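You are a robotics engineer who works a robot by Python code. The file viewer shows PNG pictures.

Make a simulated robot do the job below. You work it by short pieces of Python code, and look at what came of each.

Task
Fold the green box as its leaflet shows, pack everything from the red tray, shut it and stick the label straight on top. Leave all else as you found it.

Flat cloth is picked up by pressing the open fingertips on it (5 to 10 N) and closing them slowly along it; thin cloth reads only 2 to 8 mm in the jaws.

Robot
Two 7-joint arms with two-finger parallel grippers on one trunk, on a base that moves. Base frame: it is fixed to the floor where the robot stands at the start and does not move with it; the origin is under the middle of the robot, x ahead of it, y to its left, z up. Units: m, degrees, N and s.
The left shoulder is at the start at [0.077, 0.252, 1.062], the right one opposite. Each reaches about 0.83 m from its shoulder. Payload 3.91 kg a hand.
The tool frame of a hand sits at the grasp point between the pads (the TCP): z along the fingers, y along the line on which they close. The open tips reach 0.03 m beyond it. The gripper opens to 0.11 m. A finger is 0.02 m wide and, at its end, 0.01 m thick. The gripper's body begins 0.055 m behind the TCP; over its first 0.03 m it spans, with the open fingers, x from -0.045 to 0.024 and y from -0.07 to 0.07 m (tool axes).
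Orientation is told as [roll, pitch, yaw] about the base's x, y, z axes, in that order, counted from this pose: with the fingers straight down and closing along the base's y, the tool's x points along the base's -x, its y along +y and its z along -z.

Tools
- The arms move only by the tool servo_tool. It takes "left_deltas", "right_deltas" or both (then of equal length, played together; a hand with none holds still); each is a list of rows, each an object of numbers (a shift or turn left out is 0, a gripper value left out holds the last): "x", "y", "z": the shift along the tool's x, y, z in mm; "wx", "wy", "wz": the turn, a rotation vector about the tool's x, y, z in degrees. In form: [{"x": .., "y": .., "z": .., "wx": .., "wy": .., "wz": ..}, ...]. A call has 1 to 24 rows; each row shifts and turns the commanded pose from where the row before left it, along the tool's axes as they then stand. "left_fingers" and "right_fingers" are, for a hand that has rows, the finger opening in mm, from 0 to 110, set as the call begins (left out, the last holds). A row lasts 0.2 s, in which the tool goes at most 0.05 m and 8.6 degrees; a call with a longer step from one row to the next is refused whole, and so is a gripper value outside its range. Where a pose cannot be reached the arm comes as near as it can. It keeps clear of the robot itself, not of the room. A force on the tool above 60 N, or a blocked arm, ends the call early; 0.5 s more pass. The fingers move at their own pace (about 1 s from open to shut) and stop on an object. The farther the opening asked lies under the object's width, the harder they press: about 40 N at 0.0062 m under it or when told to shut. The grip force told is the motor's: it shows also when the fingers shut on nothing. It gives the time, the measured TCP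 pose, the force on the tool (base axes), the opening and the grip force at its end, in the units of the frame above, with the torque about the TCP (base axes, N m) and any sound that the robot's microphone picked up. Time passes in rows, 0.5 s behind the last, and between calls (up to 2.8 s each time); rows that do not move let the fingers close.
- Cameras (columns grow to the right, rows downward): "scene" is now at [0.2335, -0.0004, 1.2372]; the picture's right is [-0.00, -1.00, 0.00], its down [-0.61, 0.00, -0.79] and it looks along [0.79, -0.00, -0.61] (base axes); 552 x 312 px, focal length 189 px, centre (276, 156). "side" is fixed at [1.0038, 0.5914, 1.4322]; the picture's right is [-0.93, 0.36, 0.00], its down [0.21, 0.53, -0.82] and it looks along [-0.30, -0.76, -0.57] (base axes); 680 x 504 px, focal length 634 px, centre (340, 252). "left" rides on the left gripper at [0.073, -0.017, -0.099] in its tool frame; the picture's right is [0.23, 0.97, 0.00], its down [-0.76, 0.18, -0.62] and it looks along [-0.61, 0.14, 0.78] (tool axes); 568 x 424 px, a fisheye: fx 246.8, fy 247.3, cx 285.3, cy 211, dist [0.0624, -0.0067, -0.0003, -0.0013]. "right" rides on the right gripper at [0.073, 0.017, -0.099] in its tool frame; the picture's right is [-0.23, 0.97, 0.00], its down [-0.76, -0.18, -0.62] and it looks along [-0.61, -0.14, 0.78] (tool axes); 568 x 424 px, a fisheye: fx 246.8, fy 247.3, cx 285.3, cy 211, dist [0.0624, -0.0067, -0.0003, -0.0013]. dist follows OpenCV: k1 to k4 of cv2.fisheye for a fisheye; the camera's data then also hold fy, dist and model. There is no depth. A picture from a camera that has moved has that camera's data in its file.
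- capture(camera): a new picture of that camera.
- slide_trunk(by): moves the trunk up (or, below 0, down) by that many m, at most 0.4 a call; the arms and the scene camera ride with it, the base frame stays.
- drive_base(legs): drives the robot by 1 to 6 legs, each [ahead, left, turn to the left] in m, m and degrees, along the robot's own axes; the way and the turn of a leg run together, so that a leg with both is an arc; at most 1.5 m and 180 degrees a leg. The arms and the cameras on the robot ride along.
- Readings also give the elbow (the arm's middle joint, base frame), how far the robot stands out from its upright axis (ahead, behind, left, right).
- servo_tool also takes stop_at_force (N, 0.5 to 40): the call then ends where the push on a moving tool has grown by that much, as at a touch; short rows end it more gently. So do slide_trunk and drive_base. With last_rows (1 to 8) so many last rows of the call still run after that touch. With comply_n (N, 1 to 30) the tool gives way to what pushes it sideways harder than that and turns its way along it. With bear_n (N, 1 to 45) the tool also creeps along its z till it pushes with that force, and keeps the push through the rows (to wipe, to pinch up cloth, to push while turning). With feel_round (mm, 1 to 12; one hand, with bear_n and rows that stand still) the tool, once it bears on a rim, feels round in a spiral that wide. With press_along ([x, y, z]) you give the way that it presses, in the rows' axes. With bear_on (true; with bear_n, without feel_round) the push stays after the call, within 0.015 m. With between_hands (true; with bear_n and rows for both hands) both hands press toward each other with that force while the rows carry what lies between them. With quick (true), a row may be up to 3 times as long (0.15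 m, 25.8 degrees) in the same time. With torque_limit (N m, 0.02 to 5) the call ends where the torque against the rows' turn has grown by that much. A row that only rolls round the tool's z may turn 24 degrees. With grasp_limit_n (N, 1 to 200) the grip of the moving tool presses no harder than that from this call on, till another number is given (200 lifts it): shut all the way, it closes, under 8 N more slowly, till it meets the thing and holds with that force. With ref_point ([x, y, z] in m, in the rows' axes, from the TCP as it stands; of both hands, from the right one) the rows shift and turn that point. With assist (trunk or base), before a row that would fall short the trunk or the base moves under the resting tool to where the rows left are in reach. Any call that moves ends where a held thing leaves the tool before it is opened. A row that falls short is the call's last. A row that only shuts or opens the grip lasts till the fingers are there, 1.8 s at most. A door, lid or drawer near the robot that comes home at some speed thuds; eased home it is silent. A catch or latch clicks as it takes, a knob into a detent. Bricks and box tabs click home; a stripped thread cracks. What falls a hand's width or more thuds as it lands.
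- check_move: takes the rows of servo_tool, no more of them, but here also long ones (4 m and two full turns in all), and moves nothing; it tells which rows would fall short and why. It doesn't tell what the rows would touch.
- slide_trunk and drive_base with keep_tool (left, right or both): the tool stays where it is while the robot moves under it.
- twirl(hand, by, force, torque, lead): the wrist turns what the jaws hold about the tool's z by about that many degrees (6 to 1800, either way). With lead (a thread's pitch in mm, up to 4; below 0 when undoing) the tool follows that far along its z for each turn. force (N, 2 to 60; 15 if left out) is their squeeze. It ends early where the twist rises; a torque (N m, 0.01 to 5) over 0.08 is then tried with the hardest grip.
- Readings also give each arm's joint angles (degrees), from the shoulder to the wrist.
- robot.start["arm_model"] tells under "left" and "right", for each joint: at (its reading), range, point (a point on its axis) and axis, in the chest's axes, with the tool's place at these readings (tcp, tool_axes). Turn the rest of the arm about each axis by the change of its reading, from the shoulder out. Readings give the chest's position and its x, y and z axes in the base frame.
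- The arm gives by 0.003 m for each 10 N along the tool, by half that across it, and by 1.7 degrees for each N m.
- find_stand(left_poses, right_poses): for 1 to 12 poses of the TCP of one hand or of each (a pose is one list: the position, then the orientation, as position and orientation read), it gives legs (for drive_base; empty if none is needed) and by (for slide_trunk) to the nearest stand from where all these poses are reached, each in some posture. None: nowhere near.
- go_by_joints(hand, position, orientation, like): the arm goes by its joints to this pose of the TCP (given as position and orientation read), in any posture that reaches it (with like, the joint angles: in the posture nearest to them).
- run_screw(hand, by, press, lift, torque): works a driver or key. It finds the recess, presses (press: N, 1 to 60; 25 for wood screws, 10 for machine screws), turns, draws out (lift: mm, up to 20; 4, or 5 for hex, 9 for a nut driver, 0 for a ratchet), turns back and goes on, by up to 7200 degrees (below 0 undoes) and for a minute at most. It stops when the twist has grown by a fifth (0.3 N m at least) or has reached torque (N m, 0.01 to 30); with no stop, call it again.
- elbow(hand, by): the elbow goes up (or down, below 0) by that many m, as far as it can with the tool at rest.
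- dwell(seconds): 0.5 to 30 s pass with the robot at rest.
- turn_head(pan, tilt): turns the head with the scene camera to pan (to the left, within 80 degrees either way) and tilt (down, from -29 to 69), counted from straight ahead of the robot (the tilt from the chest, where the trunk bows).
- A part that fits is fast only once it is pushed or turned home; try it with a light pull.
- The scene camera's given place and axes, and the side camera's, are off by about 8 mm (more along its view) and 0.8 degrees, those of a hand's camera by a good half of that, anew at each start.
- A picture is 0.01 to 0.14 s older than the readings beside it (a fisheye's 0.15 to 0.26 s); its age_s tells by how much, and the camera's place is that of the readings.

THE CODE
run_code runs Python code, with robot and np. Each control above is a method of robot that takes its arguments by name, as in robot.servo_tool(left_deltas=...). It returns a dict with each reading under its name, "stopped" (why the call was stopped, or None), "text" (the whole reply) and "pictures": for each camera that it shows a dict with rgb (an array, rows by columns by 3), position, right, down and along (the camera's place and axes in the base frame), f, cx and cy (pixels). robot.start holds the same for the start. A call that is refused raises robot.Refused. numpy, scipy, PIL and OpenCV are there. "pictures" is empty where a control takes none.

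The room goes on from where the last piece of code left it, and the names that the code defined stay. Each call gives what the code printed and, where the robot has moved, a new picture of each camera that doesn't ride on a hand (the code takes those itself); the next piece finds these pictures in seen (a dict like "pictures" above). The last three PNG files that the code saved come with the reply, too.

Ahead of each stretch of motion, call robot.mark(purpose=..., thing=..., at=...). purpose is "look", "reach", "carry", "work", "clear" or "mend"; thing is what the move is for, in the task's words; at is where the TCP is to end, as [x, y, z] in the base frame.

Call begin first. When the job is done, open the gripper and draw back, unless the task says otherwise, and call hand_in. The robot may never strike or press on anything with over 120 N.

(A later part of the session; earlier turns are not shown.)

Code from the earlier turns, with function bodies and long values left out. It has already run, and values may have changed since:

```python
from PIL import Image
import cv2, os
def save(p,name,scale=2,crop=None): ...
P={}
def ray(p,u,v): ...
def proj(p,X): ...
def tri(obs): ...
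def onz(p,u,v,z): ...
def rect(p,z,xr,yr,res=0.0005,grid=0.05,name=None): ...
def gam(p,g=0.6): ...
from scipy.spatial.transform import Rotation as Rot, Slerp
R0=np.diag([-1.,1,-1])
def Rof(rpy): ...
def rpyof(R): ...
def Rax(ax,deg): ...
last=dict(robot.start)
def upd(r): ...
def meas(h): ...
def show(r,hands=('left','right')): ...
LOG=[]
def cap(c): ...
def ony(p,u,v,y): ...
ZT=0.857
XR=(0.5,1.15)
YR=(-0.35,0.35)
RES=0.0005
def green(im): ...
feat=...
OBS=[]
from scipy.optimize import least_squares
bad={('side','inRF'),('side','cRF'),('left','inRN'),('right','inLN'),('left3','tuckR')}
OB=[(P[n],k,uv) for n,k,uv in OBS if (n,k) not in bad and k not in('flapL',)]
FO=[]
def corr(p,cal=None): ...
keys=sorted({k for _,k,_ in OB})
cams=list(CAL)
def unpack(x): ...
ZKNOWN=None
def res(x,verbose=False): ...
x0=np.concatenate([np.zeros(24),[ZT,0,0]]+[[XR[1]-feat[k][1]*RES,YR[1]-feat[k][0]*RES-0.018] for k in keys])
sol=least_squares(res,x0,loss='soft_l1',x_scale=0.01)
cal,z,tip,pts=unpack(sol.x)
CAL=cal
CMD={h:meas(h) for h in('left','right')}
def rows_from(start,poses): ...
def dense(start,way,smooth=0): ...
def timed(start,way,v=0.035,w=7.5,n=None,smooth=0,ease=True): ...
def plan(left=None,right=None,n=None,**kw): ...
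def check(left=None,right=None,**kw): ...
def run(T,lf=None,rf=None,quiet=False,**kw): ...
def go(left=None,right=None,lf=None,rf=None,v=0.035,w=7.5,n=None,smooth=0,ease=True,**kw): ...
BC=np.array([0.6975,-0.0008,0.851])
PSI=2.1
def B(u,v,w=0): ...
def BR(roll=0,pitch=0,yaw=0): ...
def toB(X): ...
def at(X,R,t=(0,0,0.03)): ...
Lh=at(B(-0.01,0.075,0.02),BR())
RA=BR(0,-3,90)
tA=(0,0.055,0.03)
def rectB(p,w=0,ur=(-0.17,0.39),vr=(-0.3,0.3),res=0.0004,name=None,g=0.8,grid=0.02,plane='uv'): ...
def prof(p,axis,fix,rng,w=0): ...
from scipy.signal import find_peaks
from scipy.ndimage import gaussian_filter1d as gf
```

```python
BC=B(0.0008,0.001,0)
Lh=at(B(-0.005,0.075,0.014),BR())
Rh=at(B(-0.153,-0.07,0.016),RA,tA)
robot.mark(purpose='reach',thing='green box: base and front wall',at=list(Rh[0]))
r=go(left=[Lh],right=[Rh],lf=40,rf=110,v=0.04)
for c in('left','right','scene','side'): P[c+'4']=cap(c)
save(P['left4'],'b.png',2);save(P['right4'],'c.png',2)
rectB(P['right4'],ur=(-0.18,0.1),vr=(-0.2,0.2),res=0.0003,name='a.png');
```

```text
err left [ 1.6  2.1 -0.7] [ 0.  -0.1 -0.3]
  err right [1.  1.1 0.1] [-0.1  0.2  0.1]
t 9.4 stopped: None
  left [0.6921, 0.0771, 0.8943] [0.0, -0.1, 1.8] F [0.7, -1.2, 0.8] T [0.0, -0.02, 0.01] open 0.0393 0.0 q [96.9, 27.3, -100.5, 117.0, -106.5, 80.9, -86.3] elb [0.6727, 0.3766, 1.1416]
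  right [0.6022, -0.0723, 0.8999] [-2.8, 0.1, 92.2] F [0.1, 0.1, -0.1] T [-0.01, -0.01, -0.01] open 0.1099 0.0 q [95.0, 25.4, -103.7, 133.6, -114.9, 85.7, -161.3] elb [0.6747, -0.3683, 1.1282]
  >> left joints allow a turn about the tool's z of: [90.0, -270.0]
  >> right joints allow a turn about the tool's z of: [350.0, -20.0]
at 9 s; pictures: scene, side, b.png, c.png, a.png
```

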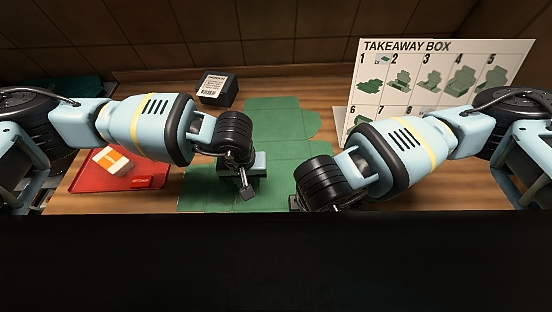

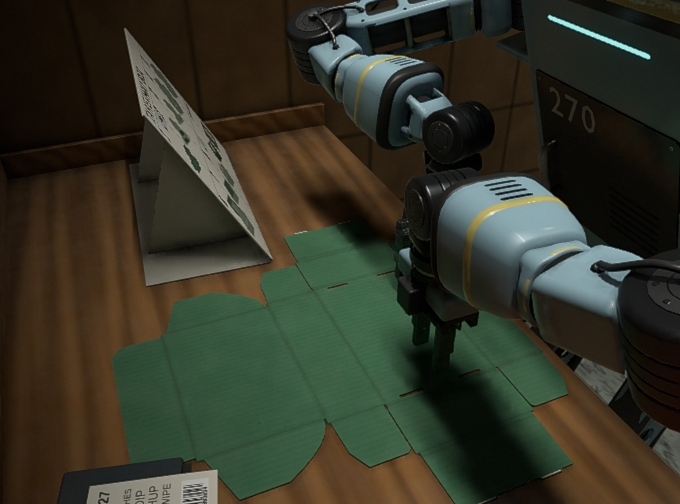

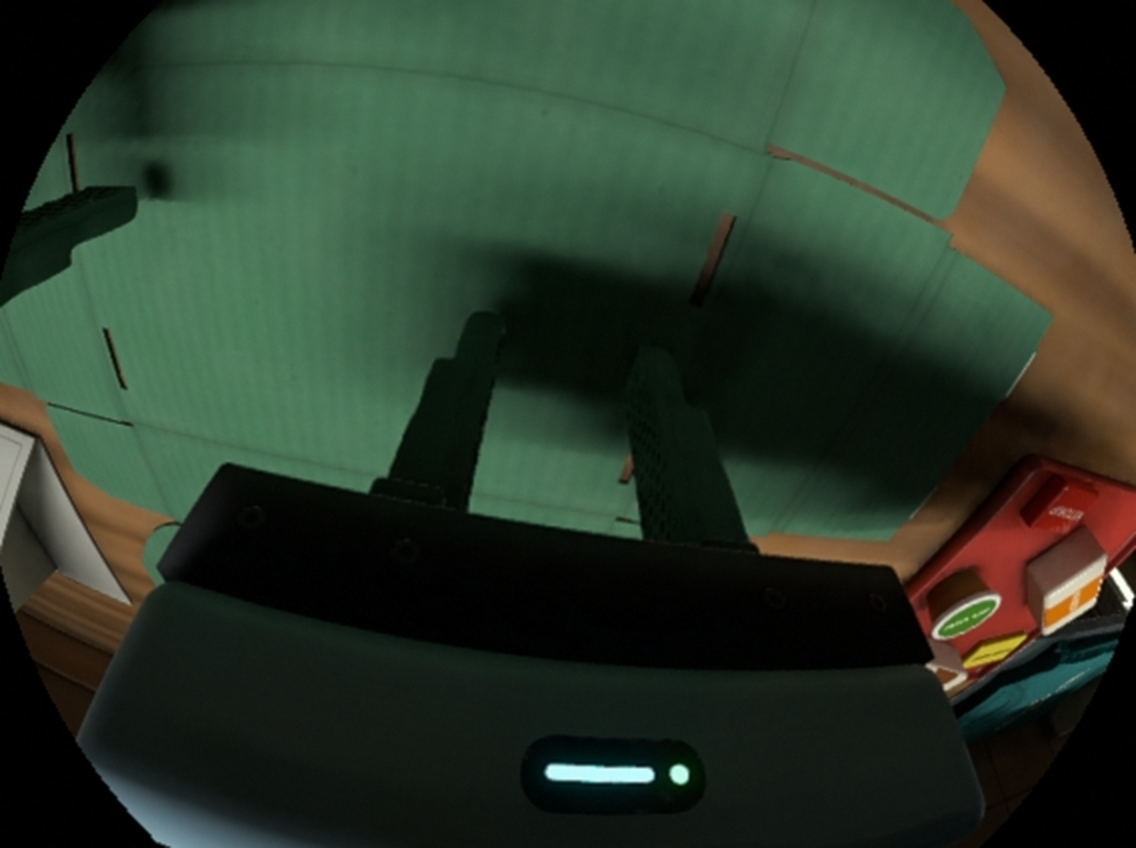

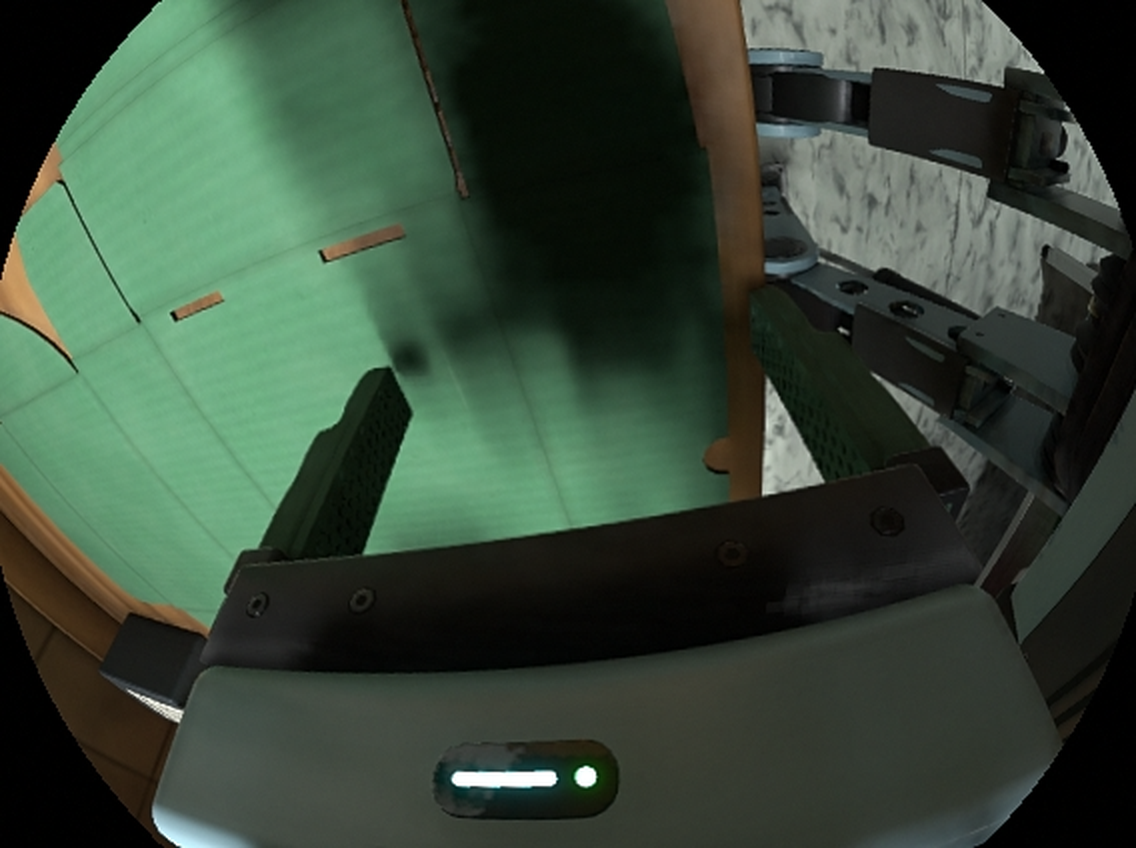

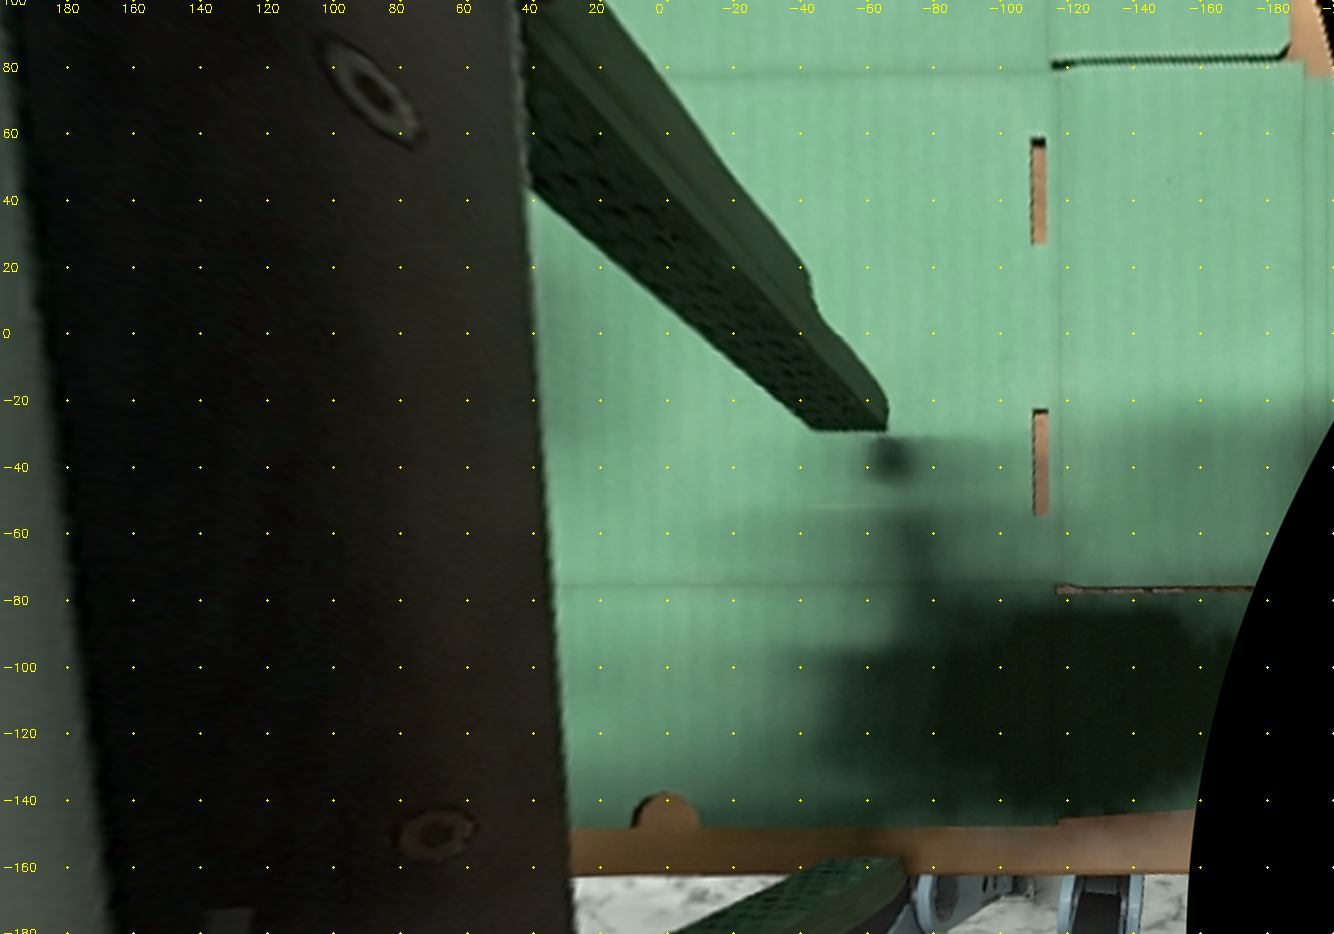

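```python
def sync(*hs):
    for h in hs or ('left','right'): CMD[h]=meas(h)
def tip(h,t=(0,0,0.03)):
    p,R=meas(h); return (toB(p+R@np.array(t))*1000).round(1)
sync()
robot.mark(purpose='work',thing='green box: hold the base down',at=list(B(-0.005,0.075,0.03)))
r=upd(robot.servo_tool(left_deltas=[{'z':4},{'z':3}]+[{}]*6,bear_n=15,bear_on=True)); show(r); sync('left'); print(tip('left'))
robot.mark(purpose='reach',thing='green box: front wall',at=list(at(B(-0.152,-0.07,0),RA,tA)[0]))
r=go(right=[at(B(-0.152,-0.07,0.005),RA,tA),at(B(-0.152,-0.07,-0.007),RA,tA)],v=0.003,ease=False,stop_at_force=2.5)
print(tip('right',tA),tip('left'))
```

```text
t 11.1 stopped: None
  left [0.6915, 0.0763, 0.883] [0.0, -0.2, 1.9] F [-0.8, 2.9, 16.2] T [0.07, 0.1, -0.12] open 0.0394 0.1 q [95.7, 27.2, -101.2, 116.1, -108.0, 80.1, -86.5] elb [0.6733, 0.3786, 1.1351]
  right [0.6009, -0.0735, 0.8989] [-3.0, 0.0, 92.1] F [0.5, -0.9, -1.1] T [0.01, 0.01, 0.01] open 0.1099 0.1 q [95.0, 25.4, -103.7, 133.6, -114.9, 85.7, -161.2] elb [0.6747, -0.3683, 1.1282]
  >> left joints allow a turn about the tool's z of: [90.0, -280.0]
[-3.9 76.3  2. ]
  err right [ 0.1 -0.1  7. ] [0.1 0.1 0. ]
t 13.1 stopped: stopped in row 7 (right hand): the force on the tool changed by as much as was asked; the commanded pose now lies on the row's line, as far along as the tool got
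  right [0.6023, -0.0734, 0.8838] [-2.9, -0.1, 92.1] F [0.4, -0.6, -0.5] T [-0.03, -0.01, -0.03] open 0.1099 0.1 q [93.5, 25.5, -105.3, 132.2, -117.4, 84.4, -161.9] elb [0.6706, -0.3684, 1.1215]
  >> right joints allow a turn about the tool's z of: [350.0, -40.0]
  >> stopped in row 7 (right hand): the force on the tool changed by as much as was asked; the commanded pose now lies on the row's line, as far along as the tool got
[-152.   -70.     0.1] [-3.9 76.2  2. ]
at 13 s; pictures: scene, side
```

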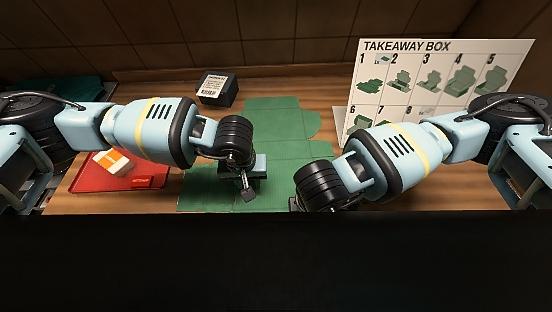

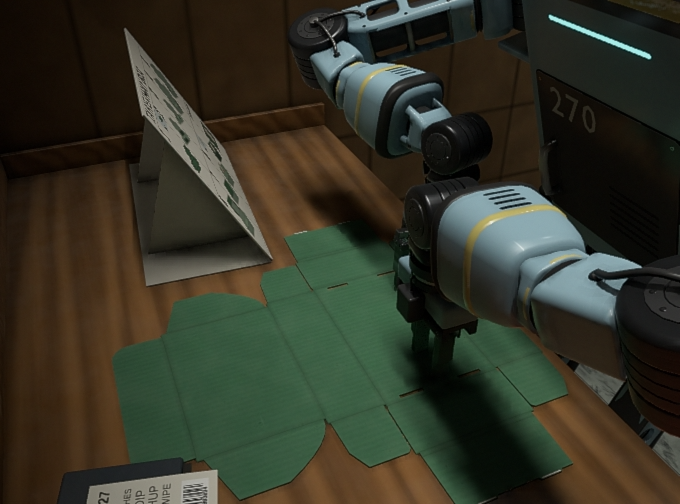

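```python
def dirT(h,d): return [float(a) for a in CMD[h][1].T@(Rax([0,0,1],PSI)@np.array(d,float))]
sync('right')
robot.mark(purpose='work',thing='green box: fold the front wall up',at=list(at(B(-0.05,-0.07,0.05),RA,tA)[0]))
r=go(right=[at(B(-0.1495,-0.07,0.0),RA,tA)],n=5,bear_n=4,press_along=dirT('right',(1,0,0)))
print(tip('right',tA),tip('left'),last['left_contact_force'])
p=cap('right'); save(gam(p),'a.png',5,(300,90,480,260))
```

```text
err right [ 2.3  0.1 -0.7] [-0.1 -0.1  0.2]
t 14.2 stopped: None
  right [0.607, -0.0731, 0.8831] [-3.1, 0.1, 92.3] F [-3.7, -1.1, -0.1] T [0.0, 0.14, 0.06] open 0.1099 0.2 q [93.8, 25.6, -105.2, 131.4, -117.2, 84.2, -162.9] elb [0.6718, -0.3706, 1.1254]
  >> right joints allow a turn about the tool's z of: [350.0, -40.0]
[-147.2  -70.2   -0.8] [-3.6 76.1  2. ] [-1.7, 2.0, 14.2]
at 14 s; pictures: scene, side, a.png
```

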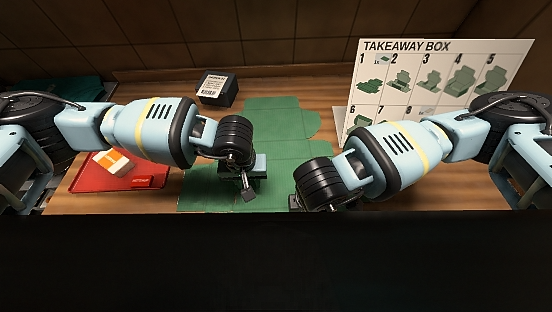

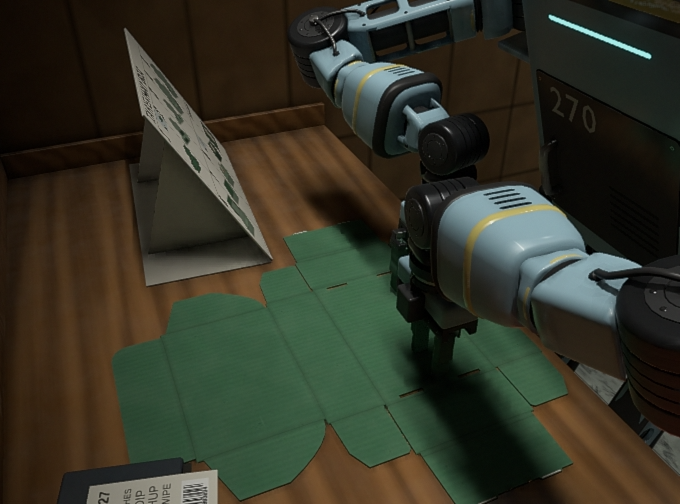

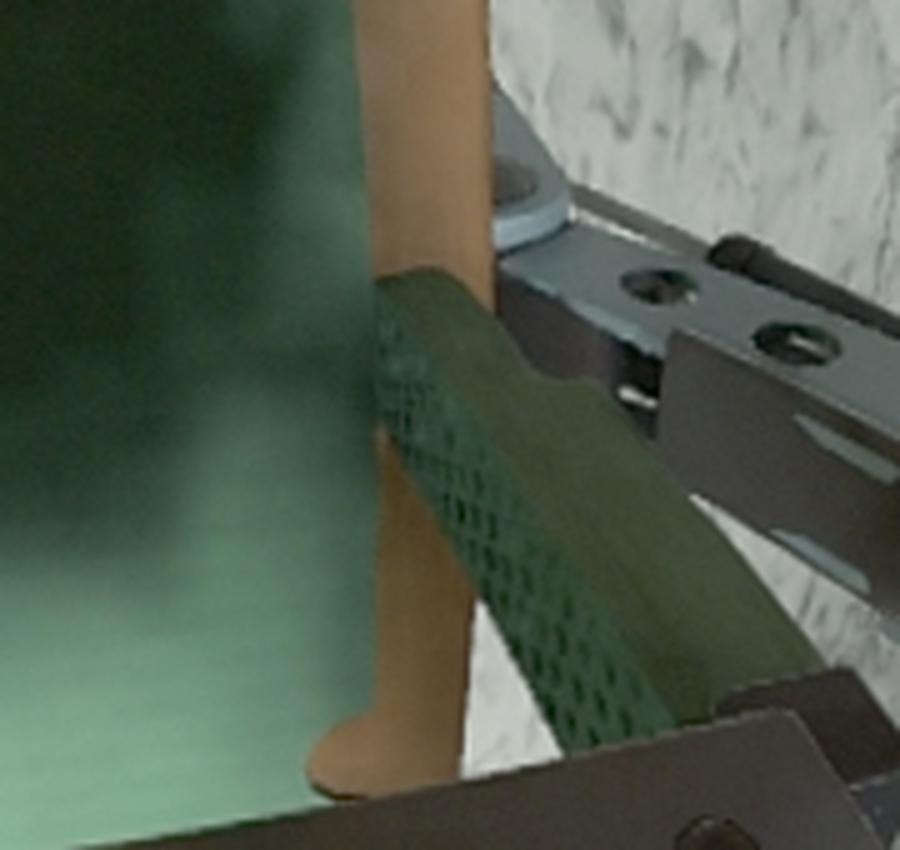

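```python
sync('right')
way=[at(B(-0.0752-0.072*np.cos(a),-0.0702,0.072*np.sin(a)-0.0008),CMD['right'][1],tA) for a in np.radians(np.arange(3,37,3))]
r=go(right=way,v=0.006,bear_n=4,press_along=dirT('right',(1,0,0)))
print(tip('right',tA),tip('left'),last['left_contact_force'])
p=cap('right'); save(gam(p),'a.png',2);p=cap('left'); save(gam(p),'b.png',2)
```

```text
err right [10.1 -1.1  0.8] [ 0.2 -0.4 -0.1]
t 16.4 stopped: None
  right [0.6308, -0.0737, 0.9263] [-3.5, -0.1, 92.2] F [1.0, -0.4, 0.0] T [0.01, -0.02, 0.0] open 0.1099 0.0 q [98.8, 26.6, -100.2, 131.2, -109.4, 85.8, -165.9] elb [0.6769, -0.3753, 1.15]
  >> right joints allow a turn about the tool's z of: [350.0, -10.0]
[-123.2  -71.4   42. ] [-3.4 76.   2. ] [-0.8, 1.9, 14.6]
at 16 s; pictures: scene, side, a.png, b.png
```

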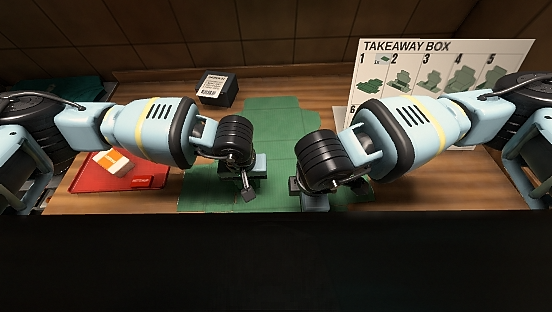

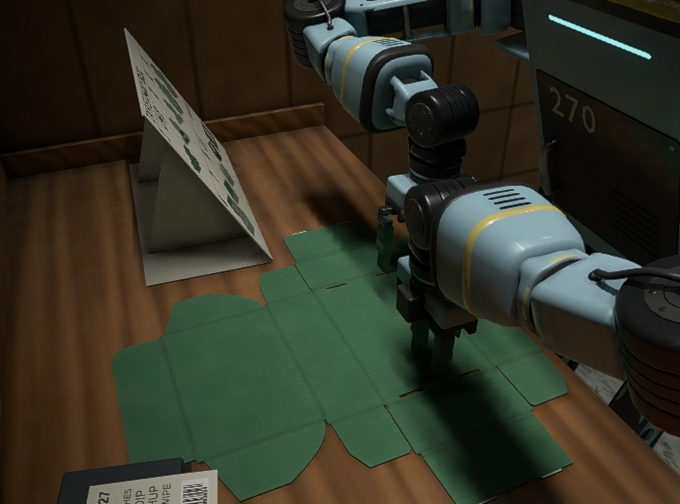

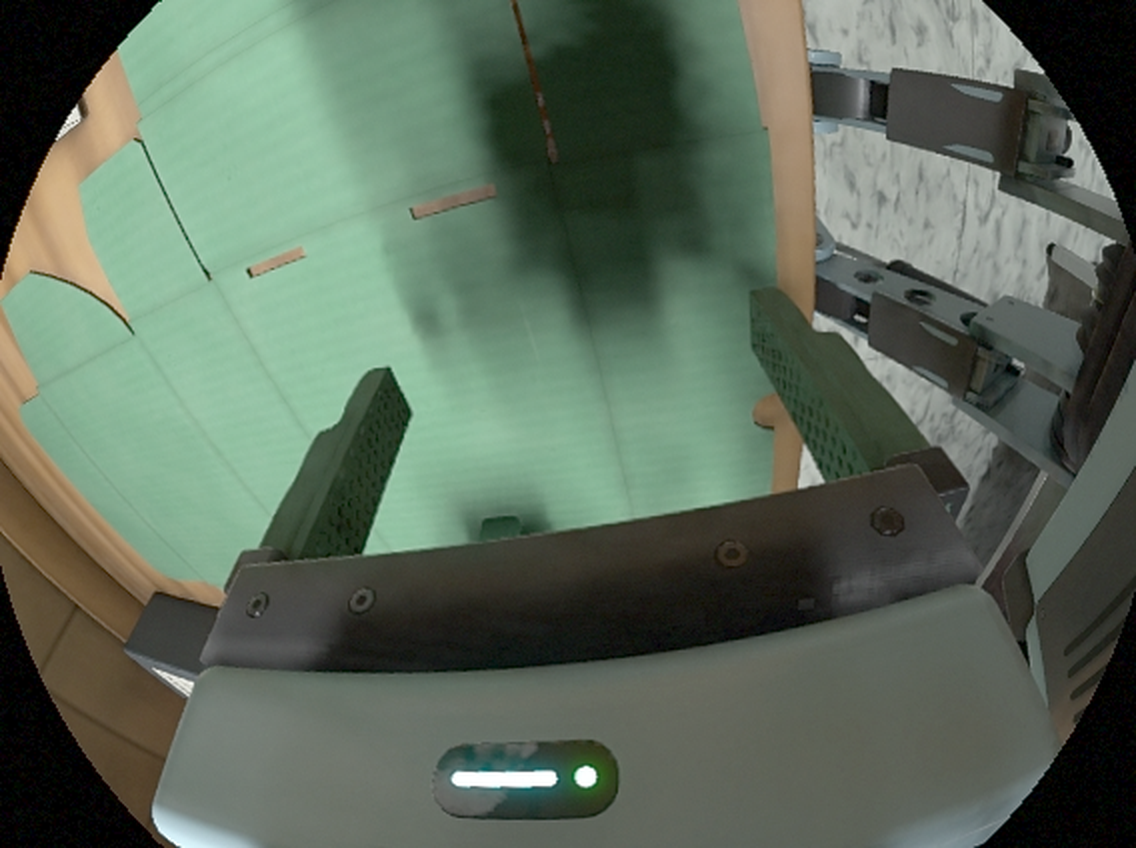

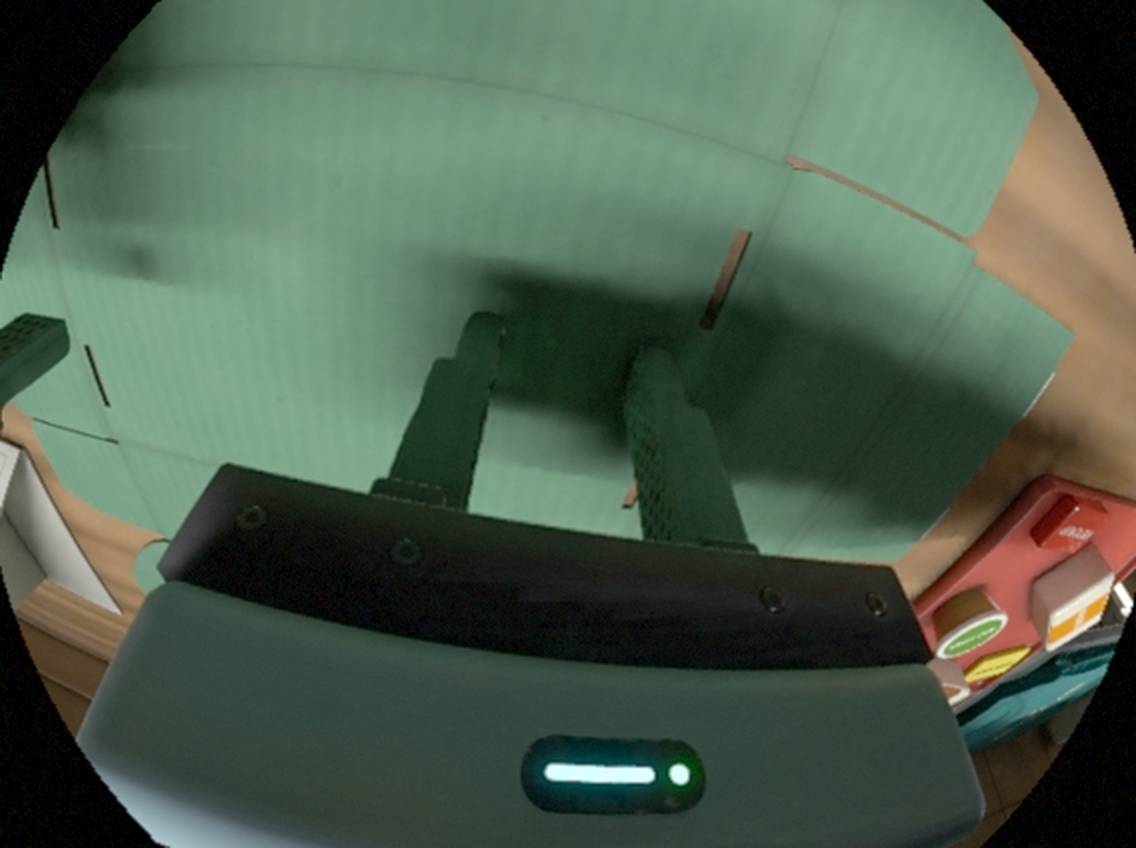

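```python
def edges(p,ax,fx,rg,w=0.002):
    t,c=prof(p,ax,fx,rg,w); gr=(c[:,1]-c[:,0])/(c[:,1]+c[:,0]+1); m=gr>0.0
    e=t[1:][m[1:]!=m[:-1]]; L=c[:,1]/gf(c[:,1]+1,30); pk,_=find_peaks(-L,prominence=0.03)
    print(p['cam'],ax,fx,'edges',(e*1000).round(1),'creases',(t[pk][m[pk]]*1000).round(1))
pr=[q for q in LOG if q['cam']=='right'][-1]
for q in (P['right4'],pr):
    edges(q,'u',(-0.105,-0.085),(-0.16,0.16))
robot.mark(purpose='mend',thing='green box: front wall',at=list(at(B(-0.148,-0.07,0),RA,tA)[0]))
RA=BR(0,-1.8,90)
r=go(right=[at(B(-0.151,-0.065,0.012),RA,tA),at(B(-0.151,-0.065,0.003),RA,tA)],v=0.02,smooth=3)
r=go(right=[at(B(-0.151,-0.065,-0.0012),RA,tA)]*1,n=1)
r=upd(robot.dwell(seconds=0.5)); show(r,('right',)); print(tip('right',tA))
```

```text
right u (-0.105, -0.085) edges [-147.4] creases [-146.6 -137.2 -127.6  -99.4  -85.4  -75.4  -56.6  -36.4   -9.2   75.8  147.4]
right u (-0.105, -0.085) edges [-159.4 -143.6] creases [-142.8 -131.8 -114.   -94.6  -70.8  -58.6  -26.6   -7.8   29.6   80.6  152.2]
  err right [ 0.4  0.2 -0.2] [ 0.  -0.1  0.2]
t 18.0 stopped: None
  right [0.6041, -0.0681, 0.8855] [-1.9, 0.0, 92.3] F [0.6, 0.4, 0.9] T [0.0, -0.02, 0.01] open 0.1099 0.1 q [93.7, 24.4, -104.5, 130.9, -115.4, 84.3, -162.5] elb [0.6689, -0.3631, 1.12]
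  >> right joints allow a turn about the tool's z of: [350.0, -20.0]
  err right [-0.7  0.8  0.3] [-0.1 -0.  -0. ]
t 18.5 stopped: None
  right [0.603, -0.0675, 0.8818] [-1.8, 0.1, 92.1] F [1.4, -0.9, 3.0] T [-0.03, 0.16, 0.03] open 0.1096 0.0 q [93.3, 24.4, -104.8, 130.4, -115.8, 84.1, -162.7] elb [0.672, -0.3662, 1.1216]
  >> right joints allow a turn about the tool's z of: [350.0, -20.0]
t 19.0 stopped: None
  right [0.6031, -0.0675, 0.8817] [-1.7, 0.0, 92.2] F [2.0, -0.3, 2.2] T [-0.02, 0.1, 0.02] open 0.1096 0.0 q [93.3, 24.4, -104.8, 130.4, -115.8, 84.0, -162.8] elb [0.672, -0.3662, 1.1216]
[-151.7  -64.3   -0.9]
at 19 s; pictures: scene, side
```

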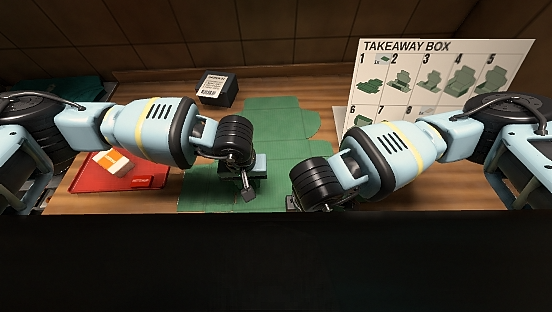

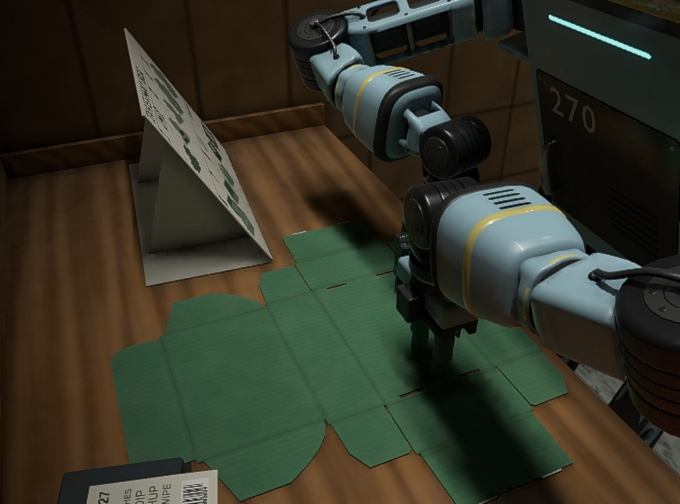

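```python
p=cap('right'); edges(p,'u',(-0.105,-0.085),(-0.16,0.16)); edges(p,'u',(-0.04,-0.02),(-0.16,0.16))
s=cap('side'); edges(s,'u',(-0.105,-0.085),(0.1,0.39));edges(s,'u',(0.06,0.08),(0.1,0.39)); edges(s,'v',(0.22,0.25),(-0.2,0.2))
def step(h,du=0,dv=0,dw=0,n=1,still=3,**kw):
    p,R=CMD[h]; d=Rax([0,0,1],PSI)@np.array([du,dv,dw])/1000
    T=[(p+d*(i+1)/n,R) for i in range(n)]+[(p+d,R)]*still
    return run({h:T},quiet=True,**kw)
r=step('right',du=4.7,dw=0.4,n=2); print(tip('right',tA),toB(CMD['right'][0]+CMD['right'][1]@tA)*1000,last['left_contact_force'])
```

```text
right u (-0.105, -0.085) edges [-145.4] creases [-144.8 -131.4  -97.6  -92.4  -78.6  -52.2  -34.    24.4   74.   144. ]
right u (-0.04, -0.02) edges [-146.2] creases [-119.8  -95.8  -74.8  -55.   -38.8  -11.2   -6.2   14.8   72.8  143.2]
side u (-0.105, -0.085) edges [356.4] creases [151.4 282.2 300.6 341.4]
side u (0.06, 0.08) edges [365.4] creases [149.4 201.8 298.6 329.2]
side v (0.22, 0.25) edges [-168.4  177.2] creases [-135.4 -120.  -104.6  -60.2  -14.6    1.2    8.4   54.2  112.6  146.   153.6]
t 20.1 stopped: None
  right [0.6079, -0.0668, 0.8817] [-1.6, 0.1, 92.2] F [-1.7, 0.3, 2.3] T [0.01, 0.25, 0.04] open 0.1099 0.1 q [93.4, 24.6, -104.6, 129.7, -115.2, 83.6, -163.7] elb [0.6729, -0.3647, 1.1194]
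  >> right joints allow a turn about the tool's z of: [350.0, -10.0]
[-146.9  -63.8   -0.8] [-146.3  -65.    -0.8] [-0.2, 0.7, 14.0]
at 20 s; pictures: scene, side
```

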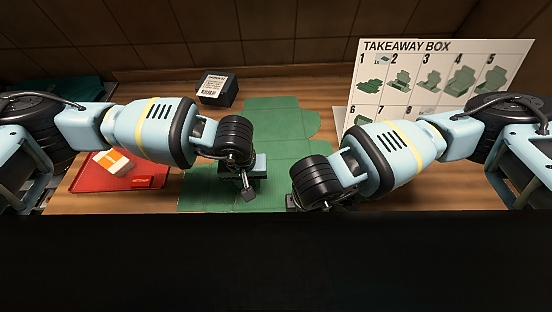

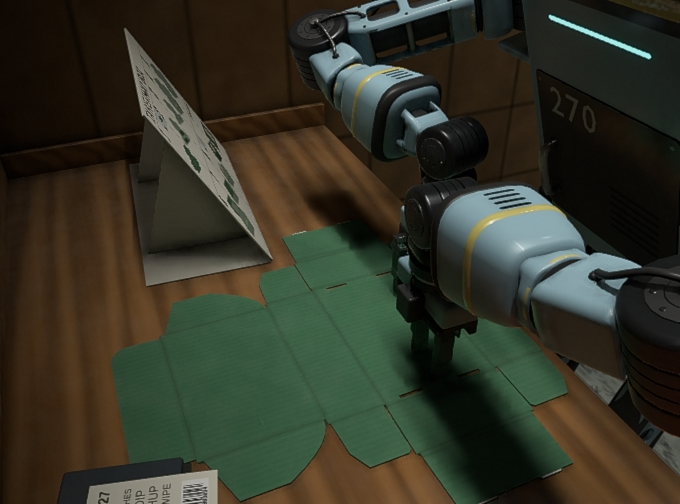

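```python
def rep(h='right',t=None):
    t=tA if t is None else t
    print('   tip',tip(h,t),'cmd',(toB(CMD[h][0]+CMD[h][1]@np.array(t))*1000).round(1))
r=step('right',du=1.8,dw=0.4,n=1); rep()
p1=cap('right')
r=step('right',du=0.3,dw=4,n=2); rep()
p2=cap('right')
a=np.hstack([gam(p)['rgb'][20:260,300:460] for p in(p1,p2)]); Image.fromarray(a).resize((1600,1200),Image.LANCZOS).save('a.png')
```

```text
t 21.1 stopped: None
  right [0.6101, -0.0687, 0.8836] [-1.6, 0.1, 92.2] F [-4.4, -0.4, -0.8] T [0.03, 0.09, 0.03] open 0.1099 0.4 q [93.6, 24.7, -104.6, 129.5, -115.2, 83.6, -164.0] elb [0.6729, -0.3647, 1.1194]
  >> right joints allow a turn about the tool's z of: [350.0, -10.0]
   tip [-144.8  -65.8    1.1] cmd [-144.5  -65.    -0.4]
t 22.2 stopped: None
  right [0.6095, -0.0682, 0.885] [-1.6, 0.2, 91.9] F [-3.1, -0.9, -0.9] T [-0.02, 0.03, 0.06] open 0.1099 0.0 q [93.9, 24.8, -104.3, 129.8, -114.6, 83.9, -163.7] elb [0.6736, -0.3628, 1.1224]
  >> right joints allow a turn about the tool's z of: [350.0, -10.0]
   tip [-145.4  -65.1    2.5] cmd [-144.2  -65.     3.6]
at 22 s; pictures: scene, side, a.png
```

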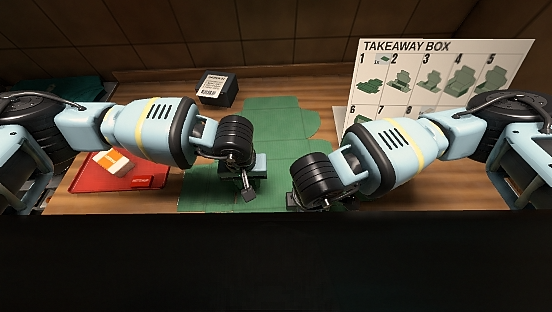

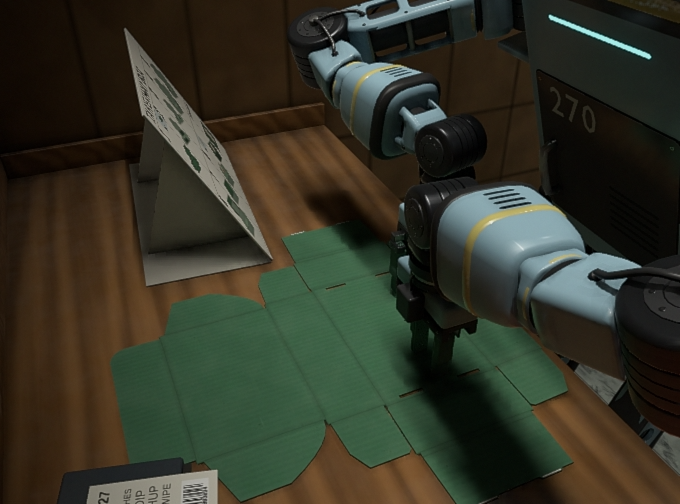

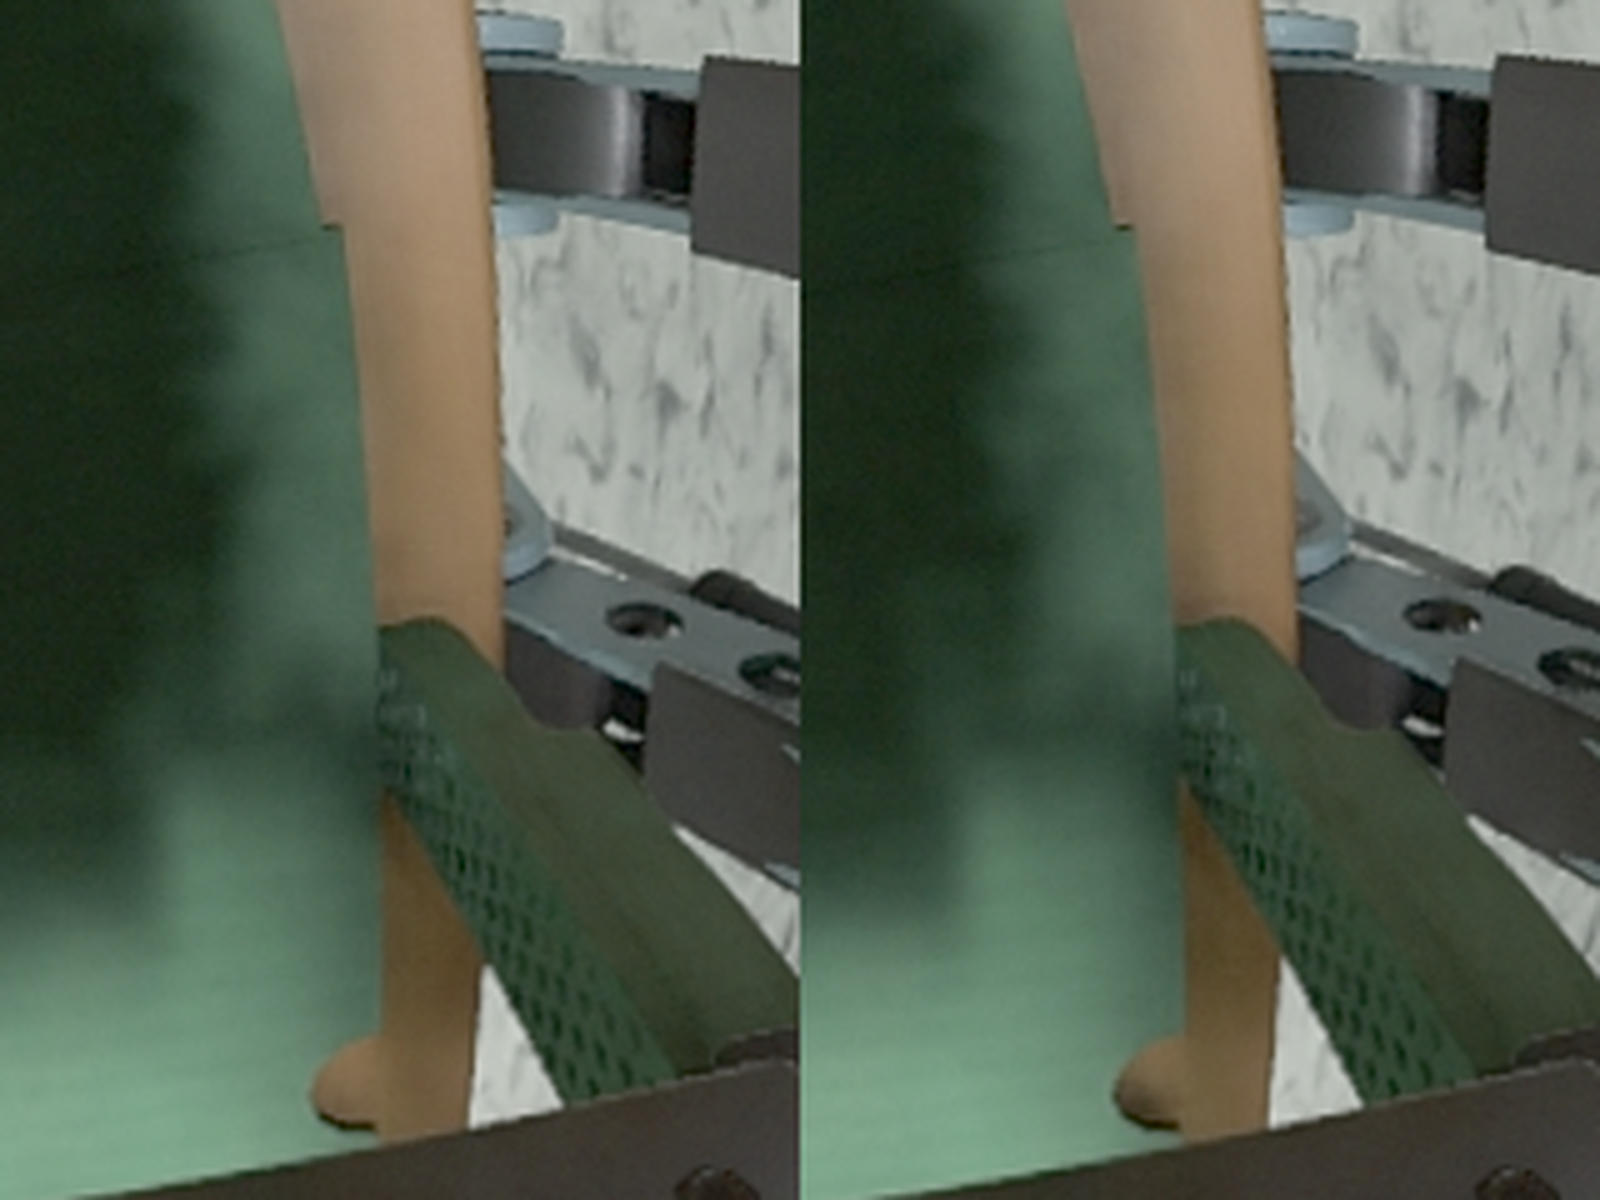

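```python
robot.mark(purpose='work',thing='green box: fold the front wall up',at=list(at(B(-0.05,-0.065,0.05),RA,tA)[0]))
def fw(a,rad): return at(B(-0.0722-rad*np.cos(np.radians(a)),-0.065,rad*np.sin(np.radians(a))-0.001),RA,tA)
way=[fw(a,0.072-0.0006*(a-4)/14) for a in np.arange(6,19,2)]
T=plan(right=way,v=0.005,ease=False); T['right']+= [T['right'][-1]]*3
r=run(T); rep()
p=cap('right'); save(gam(p),'a.png',2)
```

```text
err right [ 0.3  0.5 -1.6] [-0.1  0.1 -0.4]
t 23.7 stopped: None
  right [0.6149, -0.0674, 0.9022] [-1.7, 0.1, 91.7] F [0.1, -0.4, -0.5] T [0.02, 0.02, 0.03] open 0.1099 0.1 q [95.7, 25.0, -102.3, 130.4, -111.8, 84.9, -163.9] elb [0.6738, -0.3683, 1.1337]
  >> right joints allow a turn about the tool's z of: [350.0, -10.0]
   tip [-139.9  -64.2   19.6] cmd [-140.1  -65.    21.1]
at 24 s; pictures: scene, side, a.png
```

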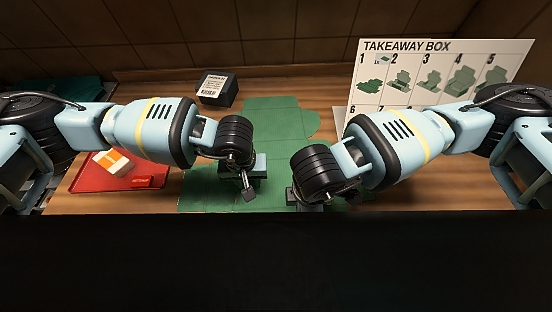

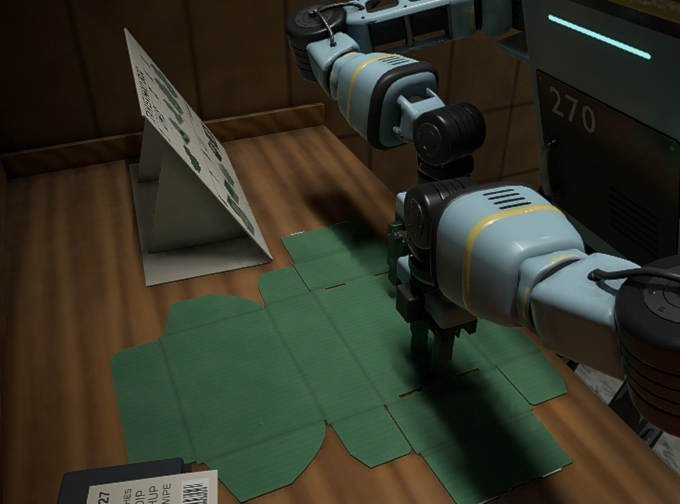

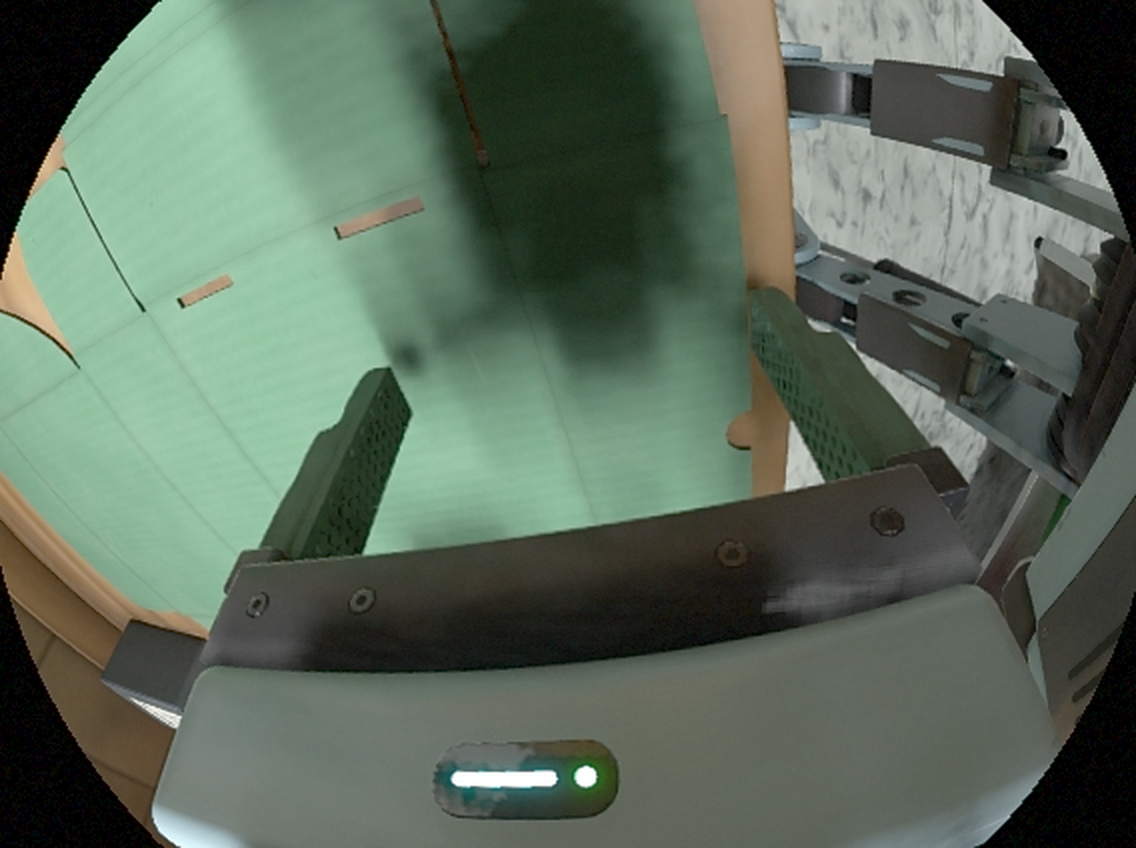

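```python
def track(pa,pb,uv,w=12):
    A=cv2.cvtColor(pa['rgb'],cv2.COLOR_RGB2GRAY).astype(np.float32);Bm=cv2.cvtColor(pb['rgb'],cv2.COLOR_RGB2GRAY).astype(np.float32)
    A=green(pa['rgb']).astype(np.float32);Bm=green(pb['rgb']).astype(np.float32)
    u,v=uv;s=8;k=8
    T=cv2.resize(A[v-w:v+w,u-w:u+w],None,fx=k,fy=k,interpolation=cv2.INTER_CUBIC);S=cv2.resize(Bm[v-w-s:v+w+s,u-w-s:u+w+s],None,fx=k,fy=k,interpolation=cv2.INTER_CUBIC)
    m=cv2.matchTemplate(S,T,cv2.TM_CCOEFF_NORMED);_,mx,_,l=cv2.minMaxLoc(m);return np.array(l)/k-s,round(mx,2)
save(gam(p1),'a.png',2);save(gam(p2),'b.png',2)
for nm,uv in [('notch',(366,237)),('step',(366,64))]:
    print(nm,track(p1,p2,uv))
    q=corr(p1); X=onz(q,*uv,0.8525); print(toB(X), 'if flat, for a 4 mm rise:',proj(q,X-[0.0003,0,0.004])-proj(q,X))
for X in [B(-0.038,-0.113,0.002),B(0.042,-0.113,0.002),B(-0.074,-0.12,0.002)]:
    q=corr(p1);uv=proj(q,X).round().astype(int);print(uv,track(p1,p2,tuple(uv),20),proj(q,X-[0.0003,0,0.004])-proj(q,X))
s=cap('side'); rectB(s,w=0.001,name='c.png');
```

```text
notch (array([ 1.   , -0.125]), 0.99)
[-0.1401 -0.0034  0.0015] if flat, for a 4 mm rise: [-0.7979 -3.8463]
step (array([-1.625,  0.125]), 1.0)
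[-0.1453 -0.1188  0.0015] if flat, for a 4 mm rise: [-1.6014 -0.8592]
[167 122] (array([ 2.875, -0.125]), 1.0) [ 3.3595 -2.471 ]
[ 78 159] (array([3.625, 0.25 ]), 1.0) [ 3.6755 -2.8238]
[223  91] (array([1.   , 1.125]), 0.97) [ 2.4218 -1.6816]
at 24 s; pictures: a.png, b.png, c.png
```

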